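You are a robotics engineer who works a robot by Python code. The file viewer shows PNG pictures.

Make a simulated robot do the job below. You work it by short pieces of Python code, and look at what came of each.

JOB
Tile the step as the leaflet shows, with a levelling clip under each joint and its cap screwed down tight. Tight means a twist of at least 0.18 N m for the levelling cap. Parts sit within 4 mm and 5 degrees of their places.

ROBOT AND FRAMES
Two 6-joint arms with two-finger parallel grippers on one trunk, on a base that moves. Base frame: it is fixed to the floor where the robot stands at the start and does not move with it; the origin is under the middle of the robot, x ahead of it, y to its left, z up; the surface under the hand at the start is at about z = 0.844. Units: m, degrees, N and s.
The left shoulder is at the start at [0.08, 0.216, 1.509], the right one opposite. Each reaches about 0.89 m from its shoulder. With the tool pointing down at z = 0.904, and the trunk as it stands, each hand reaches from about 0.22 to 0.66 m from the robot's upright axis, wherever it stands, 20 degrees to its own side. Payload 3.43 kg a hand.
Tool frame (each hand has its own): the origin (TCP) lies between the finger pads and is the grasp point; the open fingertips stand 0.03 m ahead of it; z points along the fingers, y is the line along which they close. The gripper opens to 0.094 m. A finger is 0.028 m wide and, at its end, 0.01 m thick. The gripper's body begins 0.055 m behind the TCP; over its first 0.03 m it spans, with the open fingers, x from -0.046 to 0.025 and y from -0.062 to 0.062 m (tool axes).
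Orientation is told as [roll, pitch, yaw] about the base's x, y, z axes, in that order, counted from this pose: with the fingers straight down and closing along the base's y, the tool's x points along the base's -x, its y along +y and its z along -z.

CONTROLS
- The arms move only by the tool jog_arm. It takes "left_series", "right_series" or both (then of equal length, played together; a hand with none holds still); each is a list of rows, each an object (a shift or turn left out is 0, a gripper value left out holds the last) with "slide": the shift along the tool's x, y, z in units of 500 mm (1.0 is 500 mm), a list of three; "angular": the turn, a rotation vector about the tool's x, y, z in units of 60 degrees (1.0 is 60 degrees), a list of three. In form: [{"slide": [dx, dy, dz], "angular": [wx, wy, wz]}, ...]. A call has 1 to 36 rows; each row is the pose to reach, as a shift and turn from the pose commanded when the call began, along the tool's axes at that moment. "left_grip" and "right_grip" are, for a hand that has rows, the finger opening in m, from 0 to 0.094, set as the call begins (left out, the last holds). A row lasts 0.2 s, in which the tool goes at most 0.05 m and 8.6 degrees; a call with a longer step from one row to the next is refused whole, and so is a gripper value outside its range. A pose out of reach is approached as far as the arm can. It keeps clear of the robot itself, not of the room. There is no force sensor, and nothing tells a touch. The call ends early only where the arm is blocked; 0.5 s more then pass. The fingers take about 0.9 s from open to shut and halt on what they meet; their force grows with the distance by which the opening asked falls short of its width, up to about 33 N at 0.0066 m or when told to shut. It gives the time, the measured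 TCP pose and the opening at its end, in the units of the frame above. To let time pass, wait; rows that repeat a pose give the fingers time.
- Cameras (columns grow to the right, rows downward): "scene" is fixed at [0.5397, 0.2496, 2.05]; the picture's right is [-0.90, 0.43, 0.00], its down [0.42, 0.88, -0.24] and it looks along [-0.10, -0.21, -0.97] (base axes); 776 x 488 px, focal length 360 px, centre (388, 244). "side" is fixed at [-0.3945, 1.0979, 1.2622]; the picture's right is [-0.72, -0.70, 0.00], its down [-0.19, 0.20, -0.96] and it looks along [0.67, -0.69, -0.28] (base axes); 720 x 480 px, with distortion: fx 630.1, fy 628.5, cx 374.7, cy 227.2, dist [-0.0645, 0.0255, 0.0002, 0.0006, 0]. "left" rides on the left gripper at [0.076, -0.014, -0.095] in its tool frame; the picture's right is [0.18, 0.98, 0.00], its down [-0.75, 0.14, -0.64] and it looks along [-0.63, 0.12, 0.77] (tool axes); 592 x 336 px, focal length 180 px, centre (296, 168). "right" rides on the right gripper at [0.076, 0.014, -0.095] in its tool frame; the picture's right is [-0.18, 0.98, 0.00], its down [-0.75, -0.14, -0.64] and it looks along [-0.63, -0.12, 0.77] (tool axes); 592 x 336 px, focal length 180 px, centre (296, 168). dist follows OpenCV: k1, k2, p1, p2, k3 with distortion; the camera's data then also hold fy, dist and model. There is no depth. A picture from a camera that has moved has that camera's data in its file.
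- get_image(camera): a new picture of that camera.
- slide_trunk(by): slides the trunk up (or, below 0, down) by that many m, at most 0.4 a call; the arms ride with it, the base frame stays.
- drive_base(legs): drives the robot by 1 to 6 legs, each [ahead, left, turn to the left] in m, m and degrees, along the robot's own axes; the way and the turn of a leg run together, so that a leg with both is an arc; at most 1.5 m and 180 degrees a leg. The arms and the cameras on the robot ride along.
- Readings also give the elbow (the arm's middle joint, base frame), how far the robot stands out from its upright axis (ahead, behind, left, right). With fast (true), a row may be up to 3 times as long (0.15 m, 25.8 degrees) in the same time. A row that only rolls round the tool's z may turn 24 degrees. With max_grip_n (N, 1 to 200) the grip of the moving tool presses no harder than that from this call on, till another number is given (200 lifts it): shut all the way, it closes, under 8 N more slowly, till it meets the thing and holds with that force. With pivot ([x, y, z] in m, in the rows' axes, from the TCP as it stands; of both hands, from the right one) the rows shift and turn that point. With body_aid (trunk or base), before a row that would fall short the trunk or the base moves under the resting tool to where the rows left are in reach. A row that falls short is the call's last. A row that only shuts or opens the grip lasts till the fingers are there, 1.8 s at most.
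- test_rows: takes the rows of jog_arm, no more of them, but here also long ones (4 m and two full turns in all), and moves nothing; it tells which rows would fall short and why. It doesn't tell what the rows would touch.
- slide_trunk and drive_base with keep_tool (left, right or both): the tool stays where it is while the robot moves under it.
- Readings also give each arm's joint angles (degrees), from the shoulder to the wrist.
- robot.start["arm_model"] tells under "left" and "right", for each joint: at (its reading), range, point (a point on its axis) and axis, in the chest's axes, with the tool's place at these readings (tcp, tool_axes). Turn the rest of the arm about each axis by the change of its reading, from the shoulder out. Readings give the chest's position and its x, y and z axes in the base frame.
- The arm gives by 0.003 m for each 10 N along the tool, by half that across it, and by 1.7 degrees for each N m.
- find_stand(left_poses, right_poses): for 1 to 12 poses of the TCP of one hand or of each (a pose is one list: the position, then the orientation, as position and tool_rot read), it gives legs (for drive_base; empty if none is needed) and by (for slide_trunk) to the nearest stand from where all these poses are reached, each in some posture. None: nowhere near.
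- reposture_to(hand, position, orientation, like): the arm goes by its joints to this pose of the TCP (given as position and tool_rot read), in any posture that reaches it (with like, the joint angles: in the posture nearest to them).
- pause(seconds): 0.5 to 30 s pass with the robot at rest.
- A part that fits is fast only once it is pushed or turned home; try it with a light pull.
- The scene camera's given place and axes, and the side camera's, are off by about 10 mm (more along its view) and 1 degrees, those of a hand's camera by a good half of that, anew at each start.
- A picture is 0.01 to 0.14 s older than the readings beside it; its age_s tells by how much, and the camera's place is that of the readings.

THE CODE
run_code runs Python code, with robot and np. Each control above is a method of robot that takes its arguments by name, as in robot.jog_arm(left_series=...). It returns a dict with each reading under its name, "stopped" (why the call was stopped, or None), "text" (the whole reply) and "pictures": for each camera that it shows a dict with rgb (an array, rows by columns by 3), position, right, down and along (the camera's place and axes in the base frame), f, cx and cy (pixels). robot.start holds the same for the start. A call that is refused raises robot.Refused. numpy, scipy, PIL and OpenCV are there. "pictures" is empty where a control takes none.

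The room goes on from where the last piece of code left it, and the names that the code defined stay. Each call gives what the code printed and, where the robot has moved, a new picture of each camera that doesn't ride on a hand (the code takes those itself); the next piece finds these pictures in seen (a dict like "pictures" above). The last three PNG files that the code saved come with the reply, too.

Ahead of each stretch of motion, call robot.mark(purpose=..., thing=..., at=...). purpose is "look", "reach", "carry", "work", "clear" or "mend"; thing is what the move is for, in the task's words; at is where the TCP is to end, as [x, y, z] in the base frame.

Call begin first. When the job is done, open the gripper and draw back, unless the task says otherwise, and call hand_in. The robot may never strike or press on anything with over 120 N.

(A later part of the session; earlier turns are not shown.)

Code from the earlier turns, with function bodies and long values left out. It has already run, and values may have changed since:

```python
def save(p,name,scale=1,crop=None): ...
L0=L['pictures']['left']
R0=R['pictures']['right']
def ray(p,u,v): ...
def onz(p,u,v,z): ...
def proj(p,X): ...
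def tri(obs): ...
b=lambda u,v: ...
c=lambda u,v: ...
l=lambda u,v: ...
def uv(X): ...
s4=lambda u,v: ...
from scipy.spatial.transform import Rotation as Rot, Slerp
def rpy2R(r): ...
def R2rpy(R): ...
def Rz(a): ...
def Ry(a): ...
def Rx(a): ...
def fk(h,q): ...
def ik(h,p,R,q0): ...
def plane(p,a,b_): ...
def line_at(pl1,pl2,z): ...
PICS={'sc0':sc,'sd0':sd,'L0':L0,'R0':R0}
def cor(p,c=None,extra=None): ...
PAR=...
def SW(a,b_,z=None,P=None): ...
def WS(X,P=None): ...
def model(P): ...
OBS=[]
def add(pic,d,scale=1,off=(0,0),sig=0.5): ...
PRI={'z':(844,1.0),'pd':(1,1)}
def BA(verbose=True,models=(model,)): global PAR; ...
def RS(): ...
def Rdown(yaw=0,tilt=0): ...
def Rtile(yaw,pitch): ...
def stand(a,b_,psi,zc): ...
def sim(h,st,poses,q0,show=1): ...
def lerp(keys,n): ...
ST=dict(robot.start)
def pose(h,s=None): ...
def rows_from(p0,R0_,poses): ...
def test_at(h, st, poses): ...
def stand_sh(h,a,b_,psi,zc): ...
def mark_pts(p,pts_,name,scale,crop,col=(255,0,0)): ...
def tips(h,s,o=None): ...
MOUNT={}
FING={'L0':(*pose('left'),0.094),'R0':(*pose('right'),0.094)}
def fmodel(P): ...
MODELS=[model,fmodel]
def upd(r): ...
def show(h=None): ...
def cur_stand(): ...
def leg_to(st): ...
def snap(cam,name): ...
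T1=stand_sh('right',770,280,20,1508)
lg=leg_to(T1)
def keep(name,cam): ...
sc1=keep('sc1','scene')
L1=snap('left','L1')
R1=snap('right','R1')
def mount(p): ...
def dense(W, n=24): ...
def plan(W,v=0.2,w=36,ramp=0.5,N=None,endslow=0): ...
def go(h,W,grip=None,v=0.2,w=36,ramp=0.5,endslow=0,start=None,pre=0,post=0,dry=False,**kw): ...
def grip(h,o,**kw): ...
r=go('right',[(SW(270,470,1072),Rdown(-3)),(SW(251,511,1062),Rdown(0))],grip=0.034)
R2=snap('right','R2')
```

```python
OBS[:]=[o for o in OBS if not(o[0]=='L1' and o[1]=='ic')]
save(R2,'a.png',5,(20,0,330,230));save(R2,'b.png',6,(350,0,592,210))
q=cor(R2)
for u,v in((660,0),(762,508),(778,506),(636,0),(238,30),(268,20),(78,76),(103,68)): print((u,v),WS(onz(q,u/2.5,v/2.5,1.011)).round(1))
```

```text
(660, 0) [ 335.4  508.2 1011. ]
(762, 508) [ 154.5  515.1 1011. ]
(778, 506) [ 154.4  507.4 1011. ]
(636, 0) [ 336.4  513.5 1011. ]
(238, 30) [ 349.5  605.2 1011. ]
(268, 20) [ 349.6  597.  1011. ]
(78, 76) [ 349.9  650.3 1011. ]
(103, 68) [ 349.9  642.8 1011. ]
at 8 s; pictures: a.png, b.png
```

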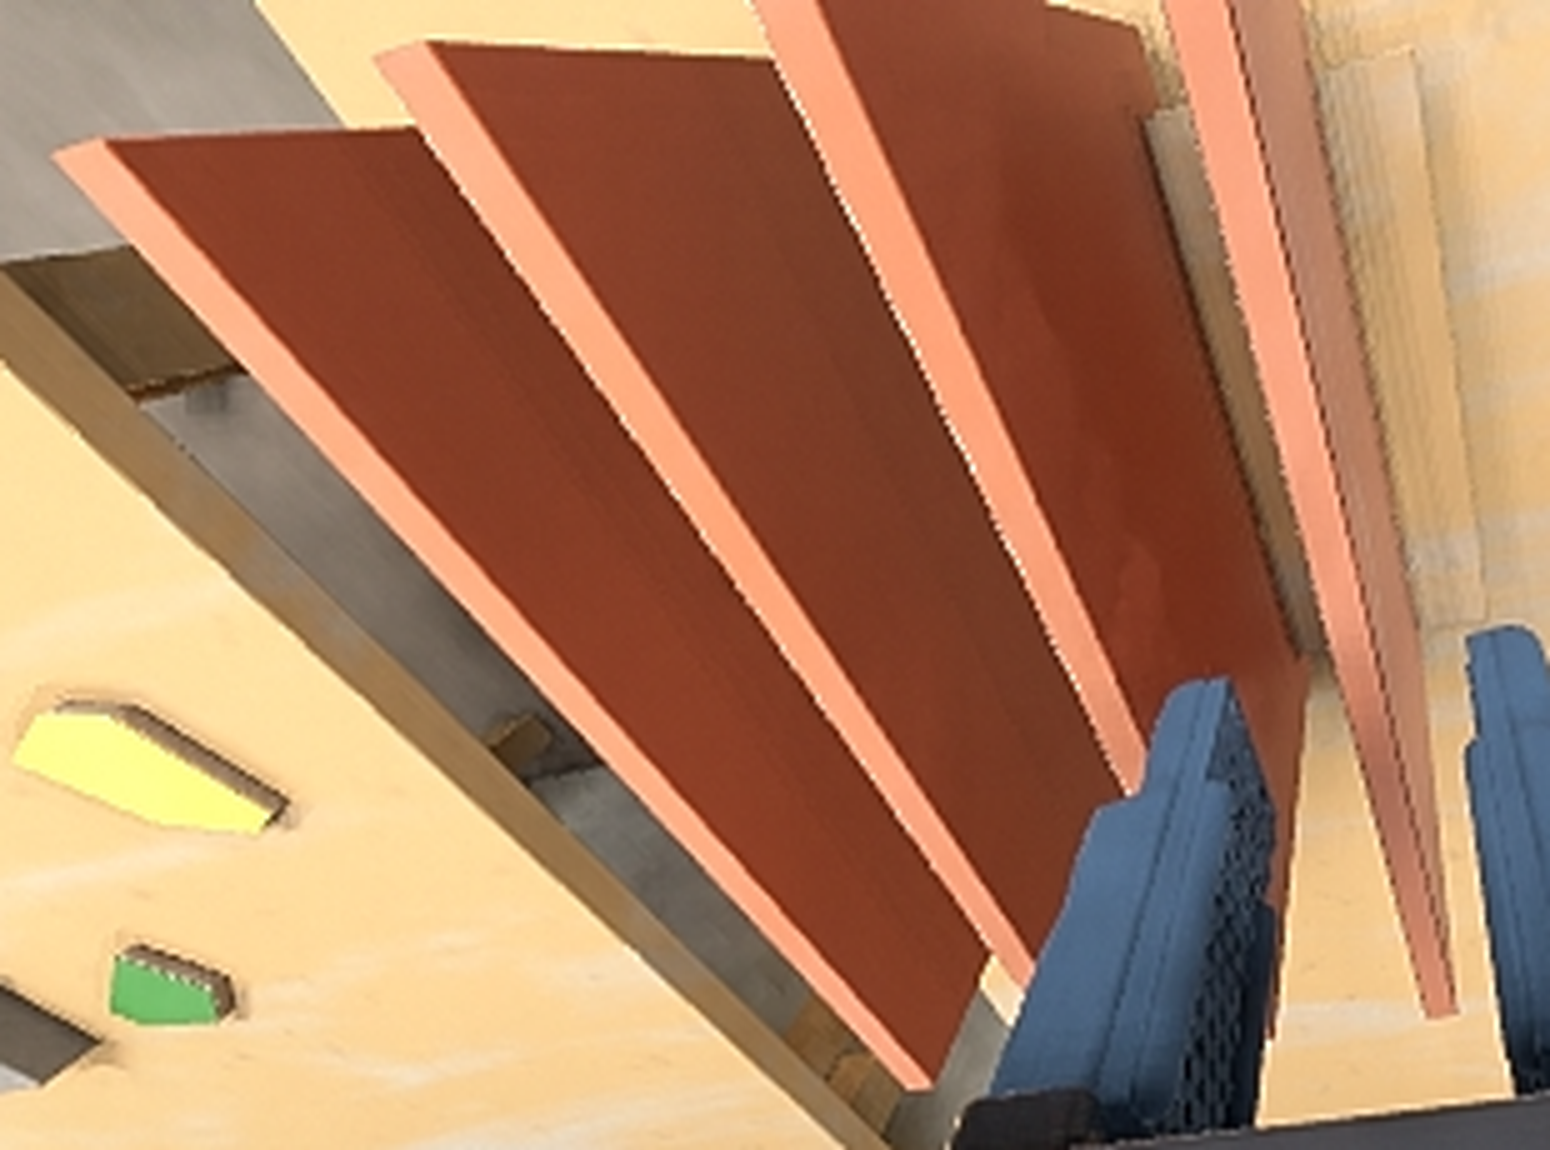

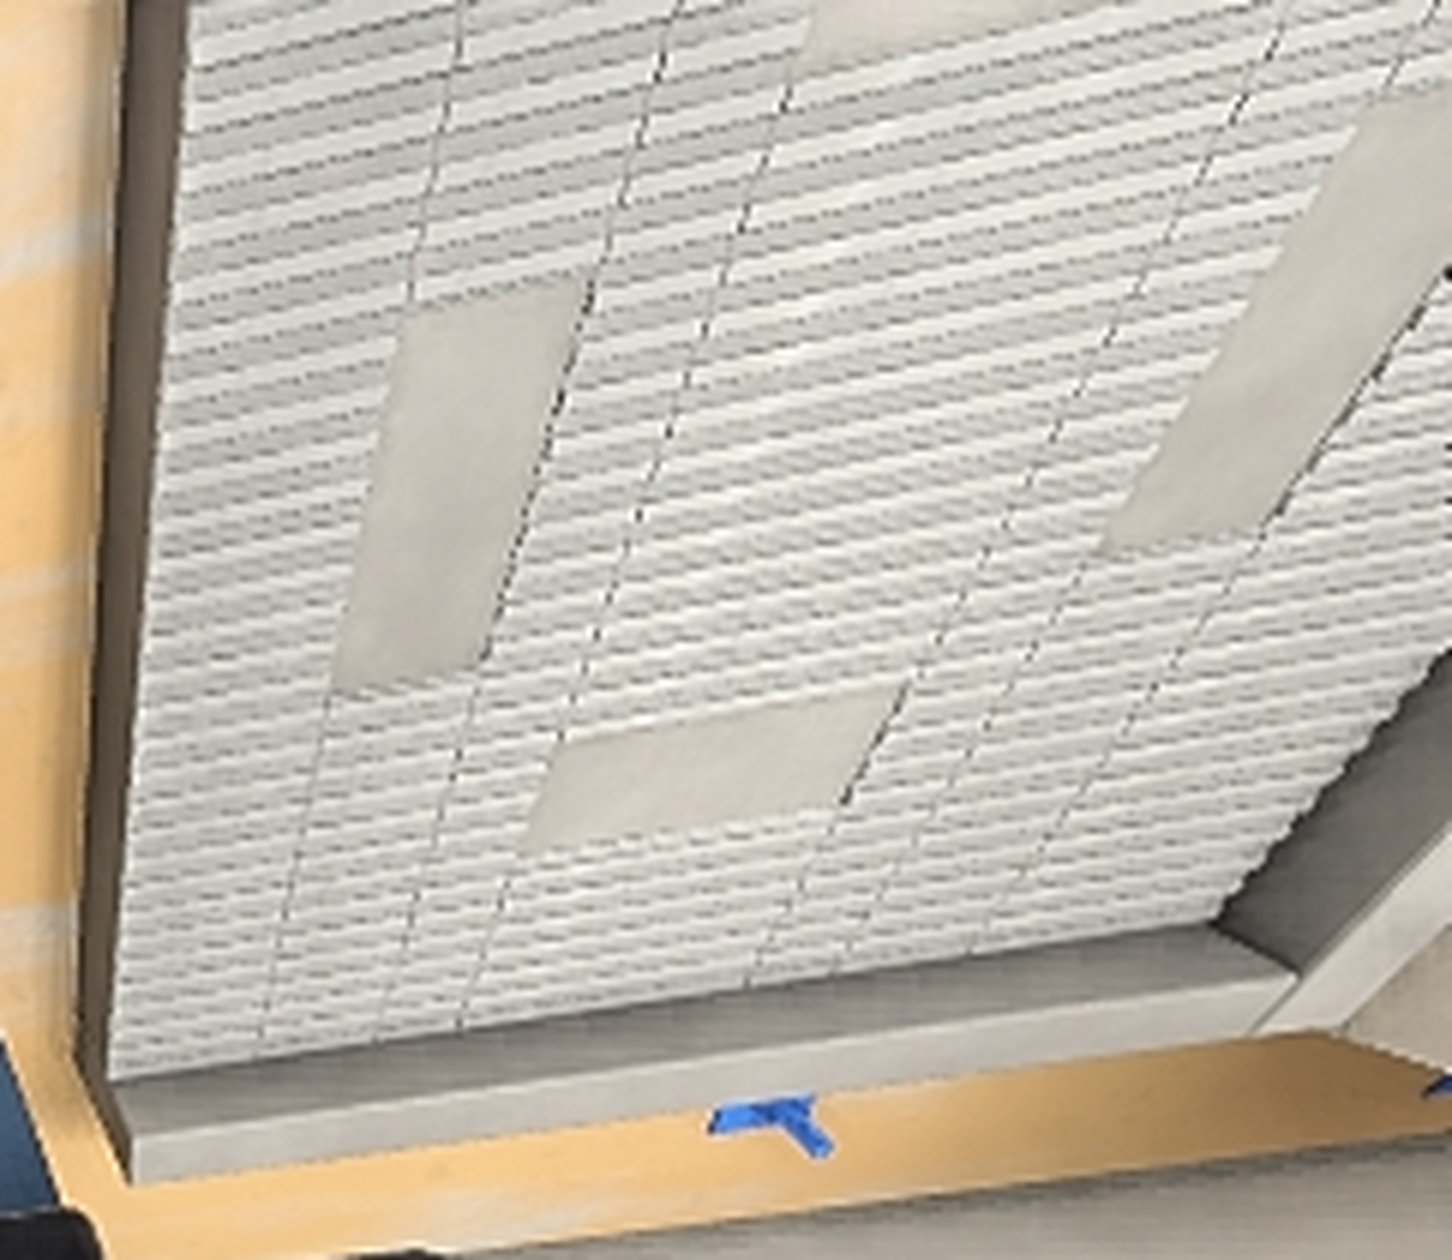

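```python
add('R2',dict(ic=(1213,922),ict=(1299,975),oct=(1308,1030),oct2=(1253,1033),frm=(108,1082),fri=(132,1140),fro=(131,1187),p3nr=(410,313),p3nl=(593,275),p3fl=(485,665),p3fr=(332,695),p1nr=(560,745),p1nl=(908,680),p1fl=(843,806),p1fr=(521,853),p2fr=(1097,556),p2fl=(1272,528),p4fr=(796,74),e1=(970,955),e2=(833,975),e3=(747,988),e4=(458,1030),e5=(378,1042),e6=(258,1060)),6,(350,0),0.5)
add('R2',dict(t4tn=(106,139),t1tf=(1456,1014)),5,(20,0),0.5)
BA(models=MODELS);print()
# tracked commanded pose (filtered with the readings)
CMD={h:pose(h) for h in('left','right')}
CMD['right']=((pose('right')[0]+SW(251,511,1062))/2,Rot.from_matrix([pose('right')[1],Rdown(0)]).mean().as_matrix())
def fkpose(h):
    c,Rc=cur_stand();p,R,_=fk(h,ST[h+'_joint angles']);return c+Rc@p,Rc@R
def go(h,W,grip=None,v=0.2,w=36,ramp=0.5,endslow=0,pre=0,post=0,dry=False,gain=0.3,**kw):
    s0=CMD[h];ps=[s0]*pre+plan([s0]+list(W),v,w,ramp,endslow=endslow);ps+=[ps[-1]]*post
    rows=rows_from(*s0,ps)
    if dry:
        print(len(rows),'rows',robot.test_rows(**{h+'_series':rows[:36]})['text']);return ps
    a={h+'_series':rows}
    if grip is not None: a[h+'_grip']=grip
    r=upd(robot.jog_arm(**a,**kw));fin(h,ps[-1],gain,r);return r
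def fin(h,tgt,gain,r):
    p,R=pose(h);dp=p-tgt[0];dw=Rot.from_matrix(R@tgt[1].T).as_rotvec()
    if r['stopped']: gain=1;print(r['text'])
    CMD[h]=(tgt[0]+gain*dp,Rot.from_rotvec(gain*dw).as_matrix()@tgt[1])
    print(h,'at',WS(p).round(1),'off(a,b,z)',(WS(p)-WS(tgt[0])).round(1),'rot off',np.degrees(RS().T@dw).round(2),'open',ST[h+'_opening'],'q',ST[h+'_joint angles'],'t',ST['time_s'])
def grip(h,o,**kw):
    r=upd(robot.jog_arm(**{h+'_series':[{'slide':[0,0,0]}],h+'_grip':o},**kw));fin(h,CMD[h],0,r);return r
r=go('right',[(SW(251,511,991),Rdown(0))],v=0.12)
r=grip('right',0.0)
R3=snap('right','R3');print(mount(R3));save(R3,'a.png',2.5)
```

```text
{'ox': '660.4±0.9', 'oy': '184.3±0.7', 'yaw': '16.6±0.1', 'z': '844.3±0.7', 'La': '379.3±0.9', 'Lb': '379.0±0.8', 'kh': '28.5±0.5', 'kw': '28.7±0.5', 'zt': '802.4±1.7', 'b1': '78.5±0.5', 'b2': '121.1±0.5', 'b3': '152.4±0.5', 'b4': '250.6±0.6', 'b5': '281.4±0.7', 'b6': '323.8±0.7', 'a1': '78.3±0.5', 'a2': '121.0±0.5', 'a3': '151.2±0.4', 'a4': '251.3±0.6', 'a5': '281.6±0.7', 'a6': '328.3±0.9', 'pd': '1.0±1.0', 'fw': '13.5±0.2', 'ft': '29.7±0.5', 'fi': '0.5±0.3'}
scene [ 8.82  1.07 12.26 -0.4   0.09  0.32] [5.69 4.62 2.39 0.22 0.26 0.11]
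side [ 3.96 -1.55  2.81  0.08 -0.3   0.6 ] [2.73 2.97 3.1  0.11 0.11 0.11]
left [-0.68  4.41 -0.58 -0.71 -0.28  0.29] [0.53 0.71 1.06 0.2  0.17 0.12]
right [ 3.06 -6.01  4.99  0.25  0.14  0.49] [0.4  0.56 0.93 0.14 0.11 0.11]
L0 rms 0.52 {'fri': [-1.7, -0.4], 'e2': [1.4, 0.1], 'e6': [1.4, 0.1]}
L1 rms 0.26 {}
R0 rms 0.56 {'ict': [1.1, -0.5], 'oct2': [-1.1, 0.6], 'p2nr': [0.7, 1.2], 'p1nl': [-0.1, -1.5], 'e1': [-0.8, 1.0], 't4tn': [1.3, -0.0]}
R2 rms 0.97 {'ict': [1.7, -0.5], 'oct': [5.7, -1.2], 'fri': [1.0, -0.7]}
sc0 rms 0.70 {'p3nr': [-1.1, 0.8], 'p3nl': [0.1, 1.4], 'p3fl': [1.6, 0.7], 'p4nr': [-0.7, 1.3], 'p4fl': [0.2, 1.6], 'p4fr': [-0.8, 2.0], 'p1nr': [0.2, -1.3], 'p2nr': [-1.0, -1.2], 'p2nl': [1.2, 0.6], 'p2fr': [-0.1, -1.5]}
sc1 rms 0.83 {'p2nl': [1.7, 1.4], 'p2fl': [1.6, 2.2]}
sd0 rms 0.38 {'fro': [-1.7, -0.1]}
cap1 [244.4 -95.8 834.1]; cap2 [ 336.9 -189.   833.2]; cap3 [ 322.7 -300.2  832.8]; cap4 [ 276.5 -408.3  832.5]; clipA [ 225.1 -186.6  801.5]; clipB [ 147.7 -337.3  799.7]; clipC [-122.6   62.1  796.6]; leaftr [ -70.4  -40.3 1065.4]; t1tf [ 151.3  508.1 1010.2]; t1tn [ 350.5  507.2 1014.1]; t4tn [ 349.2  644.2 1011.2]; tnl [ 419.7 -473.3  794.9]; tnr [418.4 797.8 798.3]; 
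right at [249.9 508.6 991.6] off(a,b,z) [-1.1 -2.4  0.6] rot off [ 0.2  -0.1   0.27] open 0.0342 q [44.7, 36.0, 0.0, 53.2, 0.2, -89.2, -24.3] t 9.1
right at [250.2 509.1 989.9] off(a,b,z) [-0.5 -1.1 -1.3] rot off [-0.56  0.13  0.09] open 0.0125 q [44.5, 36.2, 0.0, 53.0, -0.4, -89.1, -24.0] t 9.9
(array([ 75.9 ,  12.31, -95.88]), array([-39.79,   0.11, 100.75]))
at 10 s; pictures: scene, side, a.png
```

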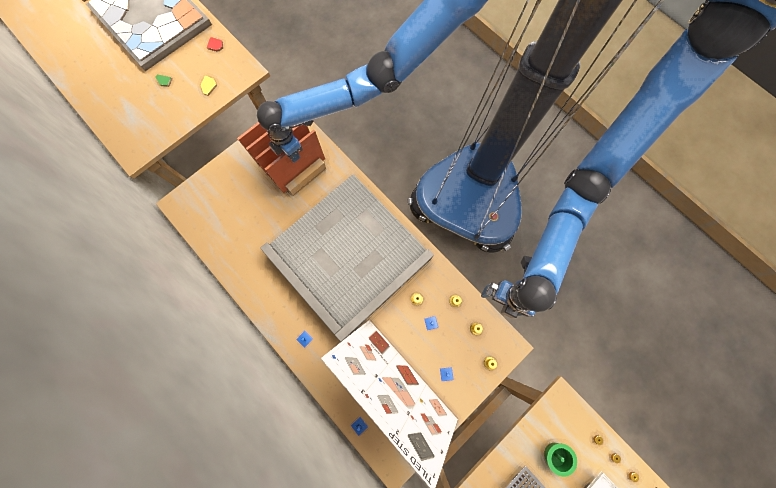

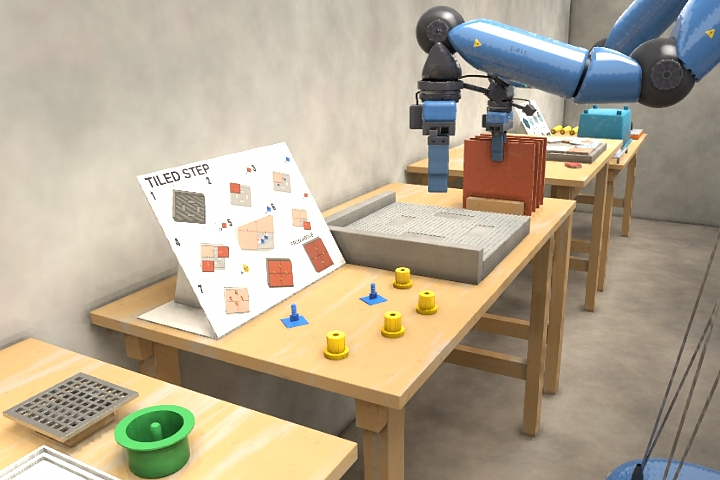

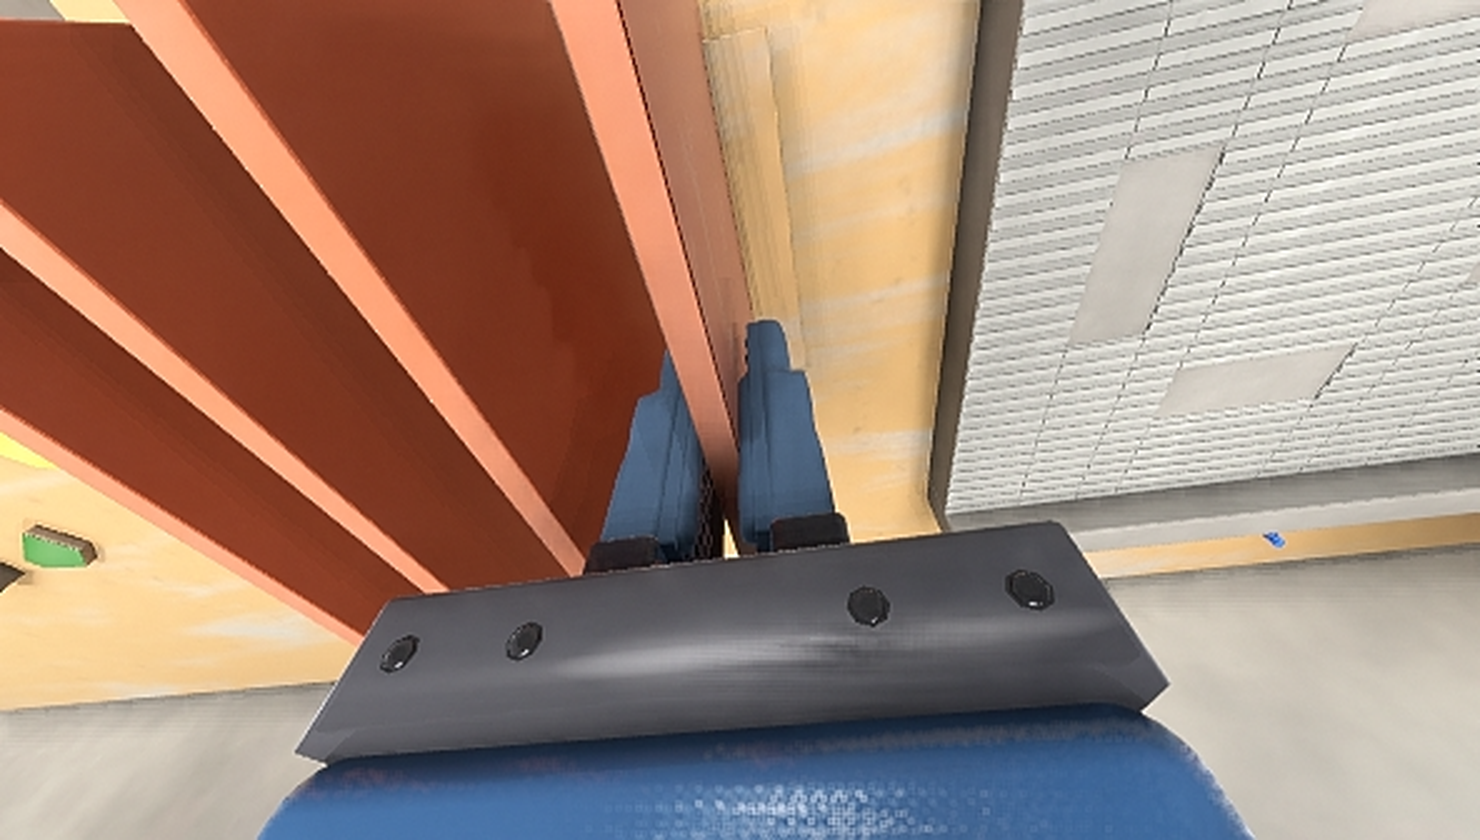

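```python
r=upd(robot.pause(seconds=0.5));fin('right',CMD['right'],0,r)
R4=snap('right','R4');print(mount(R4));save(R4,'a.png',7,(210,90,370,240))
q=cor(R4)
for u,v in((550,0),(617,0),(0,243),(0,205)): print((u,v),WS(onz(q,u/2.5,v/2.5,1.011)).round(1))
```

```text
right at [250.2 508.9 989.9] off(a,b,z) [-0.4 -1.4 -1.3] rot off [-0.66  0.13  0.09] open 0.0125 q [44.5, 36.1, 0.0, 53.1, -0.5, -89.1, -23.9] t 10.4
(array([ 75.84,  12.34, -95.9 ]), array([-39.79,   0.11, 100.77]))
(550, 0) [ 334.8  512.3 1011. ]
(617, 0) [ 333.4  505.1 1011. ]
(0, 243) [ 325.7  603.2 1011. ]
(0, 205) [ 329.8  596.9 1011. ]
at 10 s; pictures: scene, side, a.png
```

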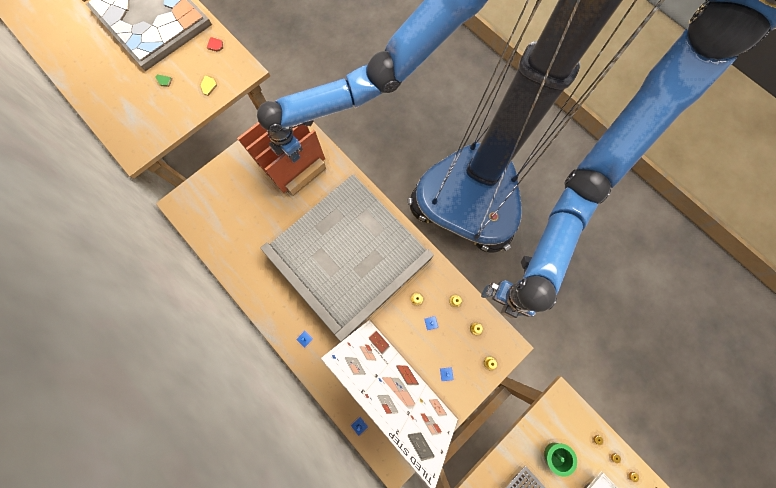

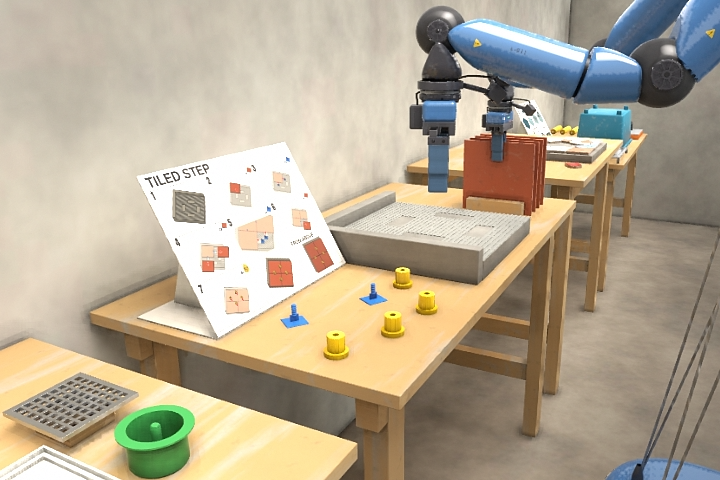

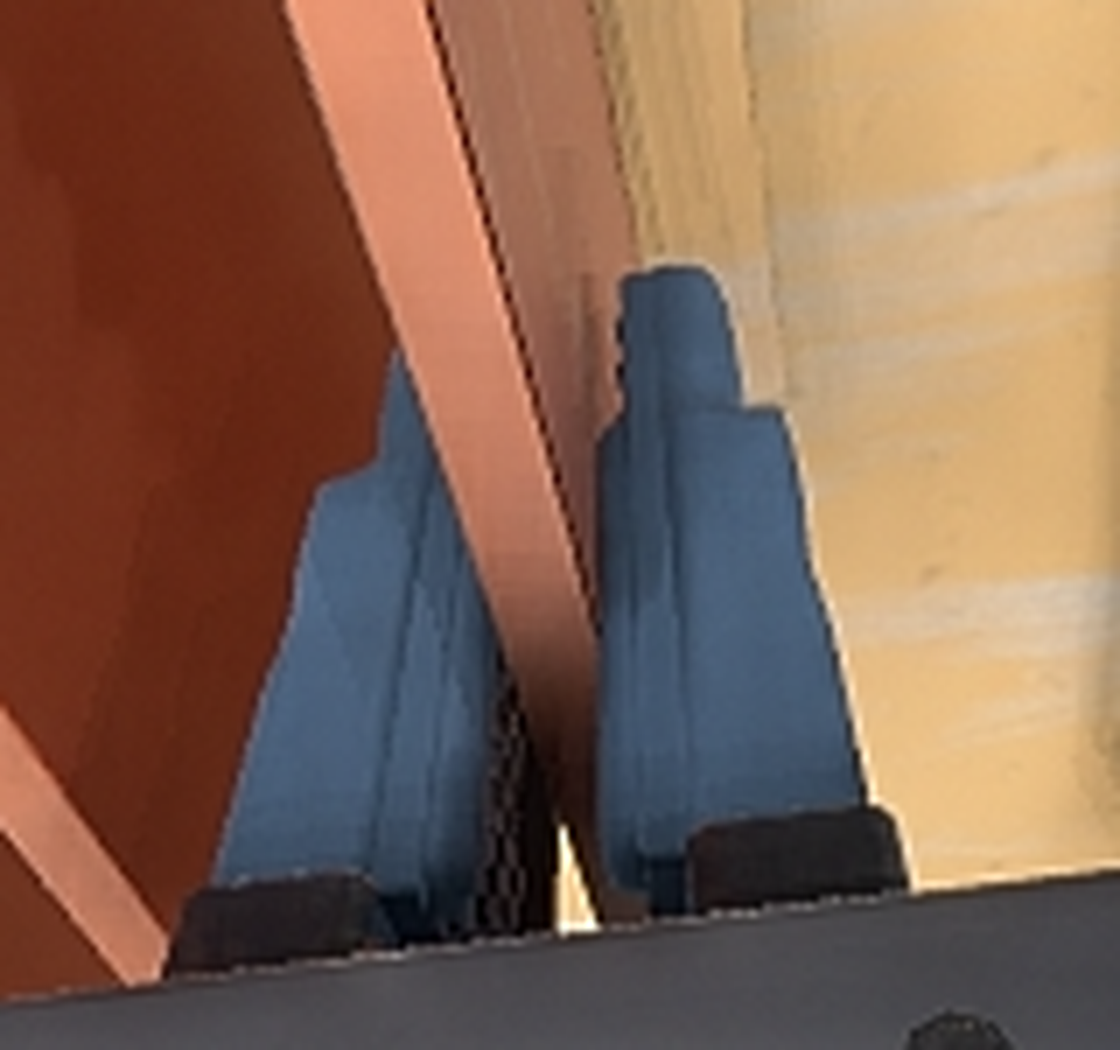

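```python
def tileW(K): return [(SW(*k[:3]),Rtile(k[3],k[4]))+((k[5],) if len(k)>5 else ()) for k in K]
a0,b0,z0=WS(CMD['right'][0])
K=[(a0,b0,1068,0,0,(0.3,0.25)),(290,340,1072,50,-12),(380,150,1035,88,-55),(412,114,985,90,-90)]
ps=go('right',tileW(K),dry=True,v=0.18,w=34,ramp=0.8)
def tile_corners(p,R,d=20): return np.array([p+R@np.array([x,0,z])/1000 for x in(-100,100) for z in(-d,200-d)])
for p,R in ps[::2]:
    C=np.array([WS(c_) for c_ in tile_corners(p,R)]);print(WS(p).round(),'minz',C[:,2].min().round(),'b',C[:,1].min().round(),C[:,1].max().round(),'xtilt %.1f'%np.degrees(np.arcsin(R[2,0])))
```

```text
27 rows every row is in reach
[251. 510. 993.] minz 813.0 b 510.0 510.0 xtilt -0.0
[ 251.  510. 1028.] minz 848.0 b 510.0 510.0 xtilt -0.0
[ 257.  483. 1068.] minz 887.0 b 468.0 502.0 xtilt -0.7
[ 267.  440. 1070.] minz 888.0 b 403.0 488.0 xtilt -1.3
[ 278.  396. 1070.] minz 889.0 b 338.0 470.0 xtilt -1.5
[ 292.  350. 1068.] minz 889.0 b 275.0 446.0 xtilt -2.3
[ 310.  303. 1063.] minz 890.0 b 217.0 415.0 xtilt -3.1
[ 329.  258. 1056.] minz 895.0 b 163.0 377.0 xtilt -3.6
[ 350.  215. 1047.] minz 905.0 b 116.0 334.0 xtilt -3.3
[ 369.  176. 1036.] minz 921.0 b 75.0 289.0 xtilt -2.1
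[ 387.  145. 1022.] minz 942.0 b 44.0 251.0 xtilt -0.6
[ 400.  127. 1004.] minz 963.0 b 27.0 230.0 xtilt -0.1
[410. 116. 988.] minz 981.0 b 16.0 217.0 xtilt -0.0
[412. 114. 985.] minz 985.0 b 14.0 214.0 xtilt -0.0
at 10 s; pictures: scene, side
```

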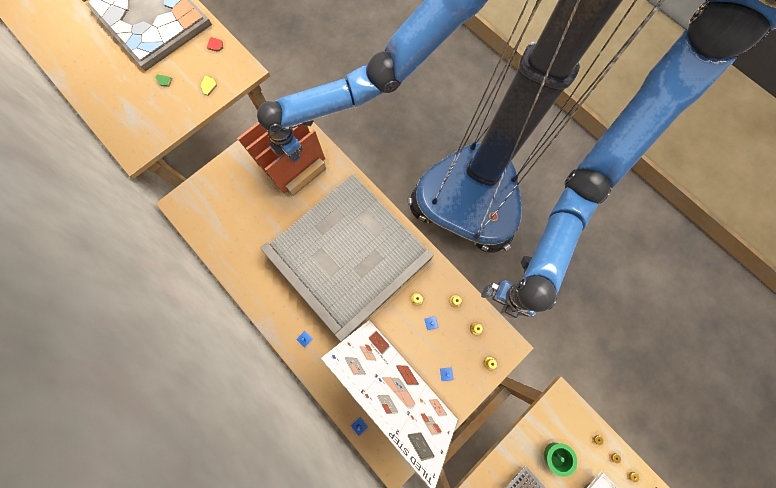

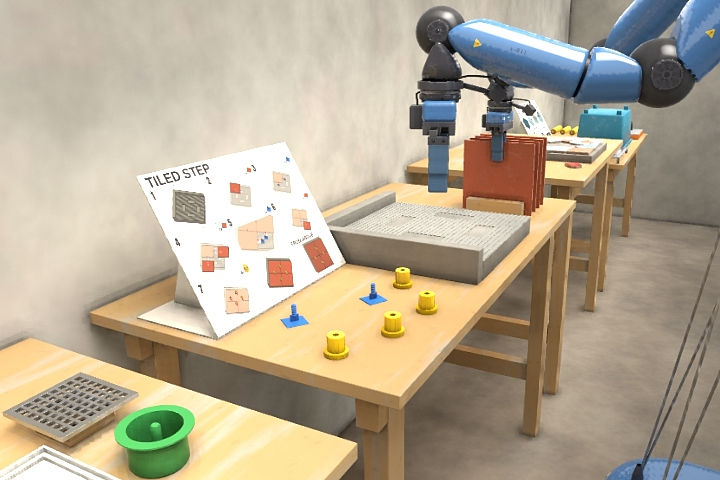

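```python
robot.mark(purpose='carry',thing='tile',at=SW(415,112,848).tolist())
r=go('right',tileW(K),v=0.18,w=34,ramp=0.8,gain=0)
R5=snap('right','R5');print(mount(R5));save(R5,'a.png',2.5)
sd2=snap('side','sd2');save(sd2,'b.png',4,(330,60,680,300))
```

```text
right at [410.2 114.6 982.1] off(a,b,z) [-1.8  0.6 -2.9] rot off [ 0.1   0.9  -0.13] open 0.0126 q [-28.3, -14.3, 0.0, 80.5, -108.2, -52.7, 29.6] t 16.2
(array([ 76.15,  12.65, -94.54]), array([-39.96,   0.13, 100.63]))
at 16 s; pictures: scene, side, a.png, b.png
```

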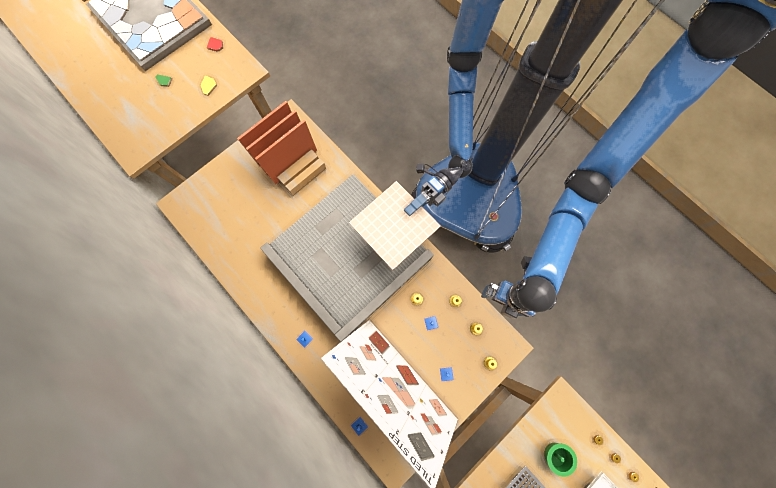

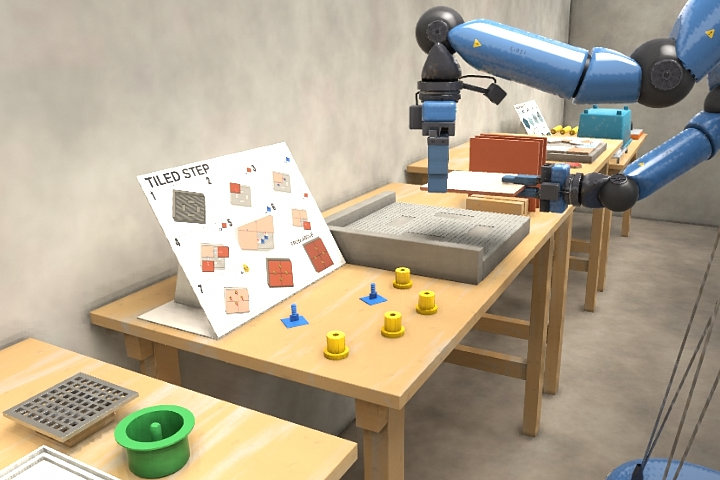

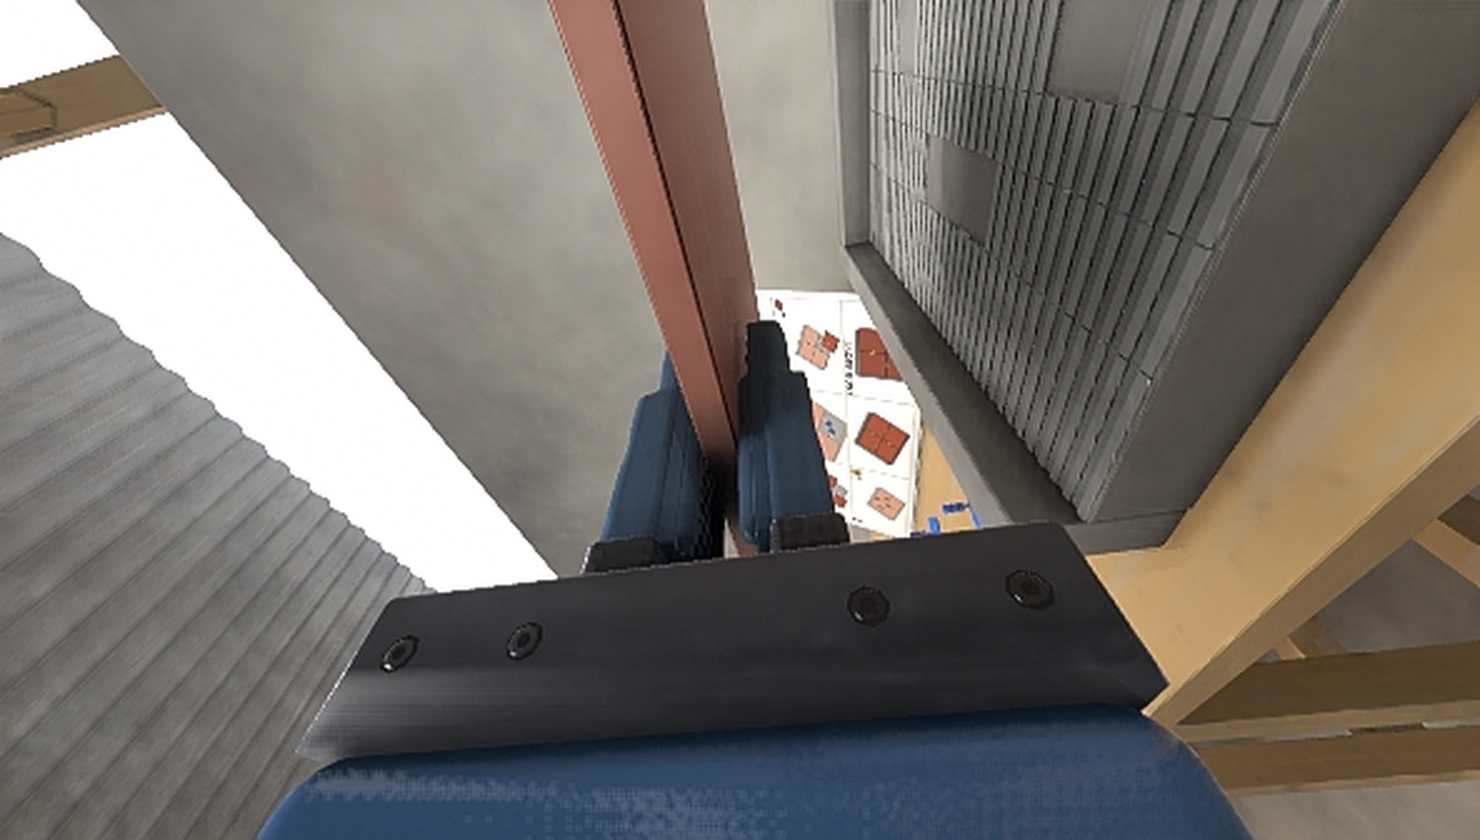

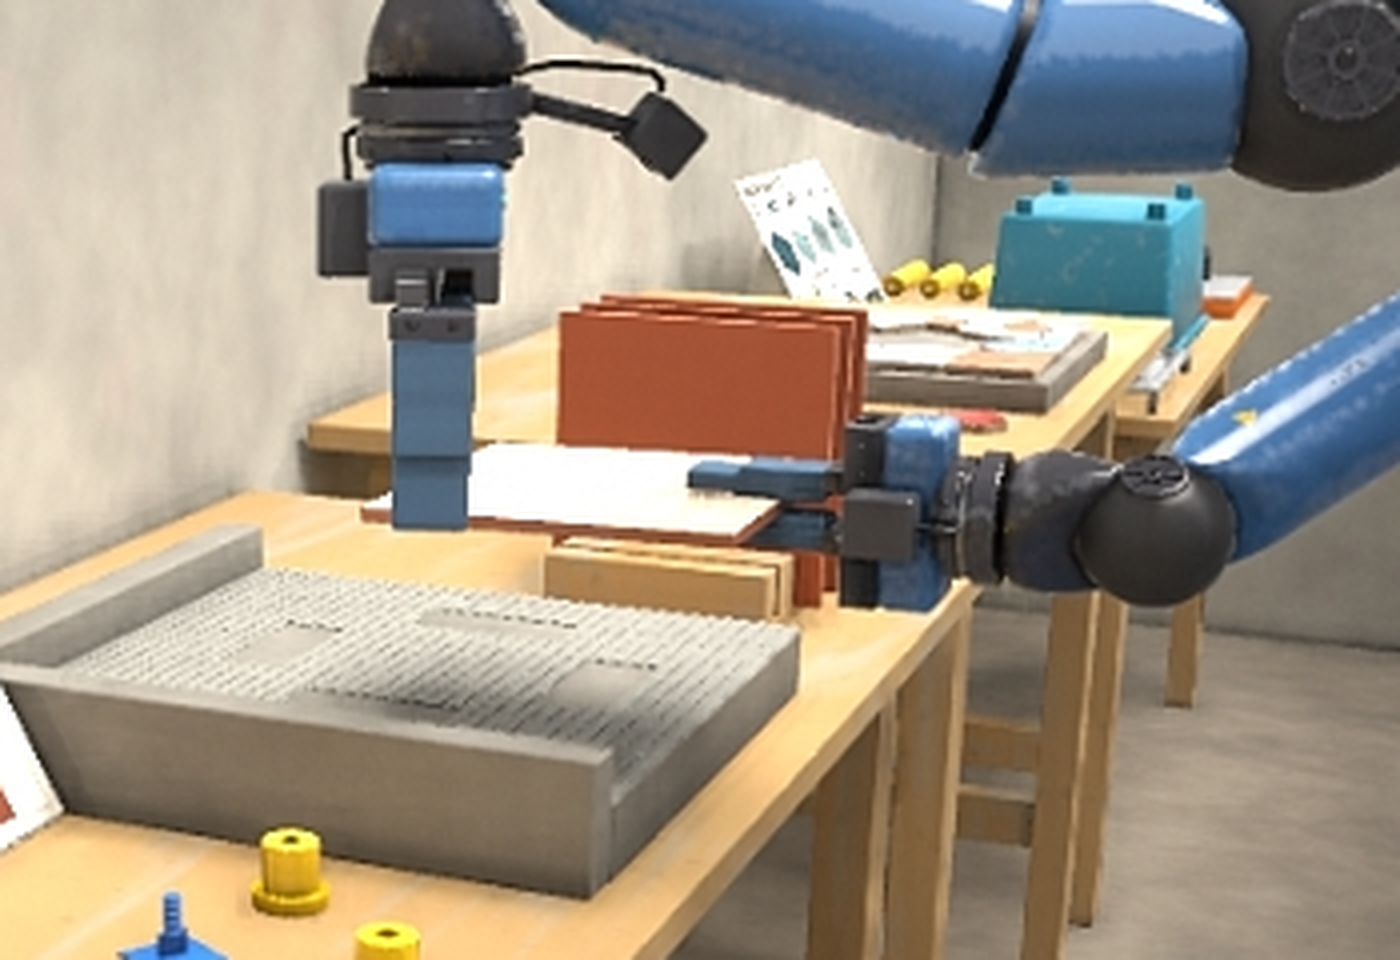

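```python
def roll_rows(ang,step=20,ramp=0.5):
    n=int(np.ceil(abs(ang)/step+ramp/0.2));t=np.linspace(0,n*0.2,400)
    vel=0.5-0.5*np.cos(np.pi*np.minimum(1,np.minimum(t,t[-1]-t)/ramp));S_=np.r_[0,np.cumsum((vel[1:]+vel[:-1])/2)];S_*=ang/S_[-1]
    return np.interp(np.arange(1,n+1)*0.2,t,S_)
def roll(h,ang,step=20,ramp=0.5,gain=0,**kw):
    A=roll_rows(ang,step,ramp);rows=[{'angular':[0,0,float(a)/60]} for a in A]
    r=upd(robot.jog_arm(**{h+'_series':rows},**kw));fin(h,(CMD[h][0],CMD[h][1]@Rz(ang)),gain,r);return r
A=roll_rows(-180);print(A.round());t=robot.test_rows(right_series=[{'angular':[0,0,float(a)/60]} for a in A])['text'];print(t)
if t.startswith('every'):
    robot.mark(purpose='mend',thing='tile',at=CMD['right'][0].tolist())
    r=roll('right',-180)
    R6=snap('right','R6');print(mount(R6));save(R6,'a.png',2.5)
    sd3=snap('side','sd3');save(sd3,'b.png',4,(330,60,680,300))
    sc3=snap('scene','sc3');save(sc3,'c.png',6,(250,150,480,350))
```

```text
[  -2.  -15.  -33.  -52.  -71.  -90. -109. -128. -147. -165. -178. -180.]
every row is in reach
right at [411.1 116.  981.7] off(a,b,z) [-0.9  2.  -3.3] rot off [0.2  0.8  0.08] open 0.0125 q [-28.1, -14.5, 0.0, 80.8, -108.4, -52.5, -150.2] t 19.1
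(array([ 76.59,  17.21, -94.54]), array([-40.02,  -0.02, 100.57]))
at 19 s; pictures: scene, side, a.png, b.png, c.png
```

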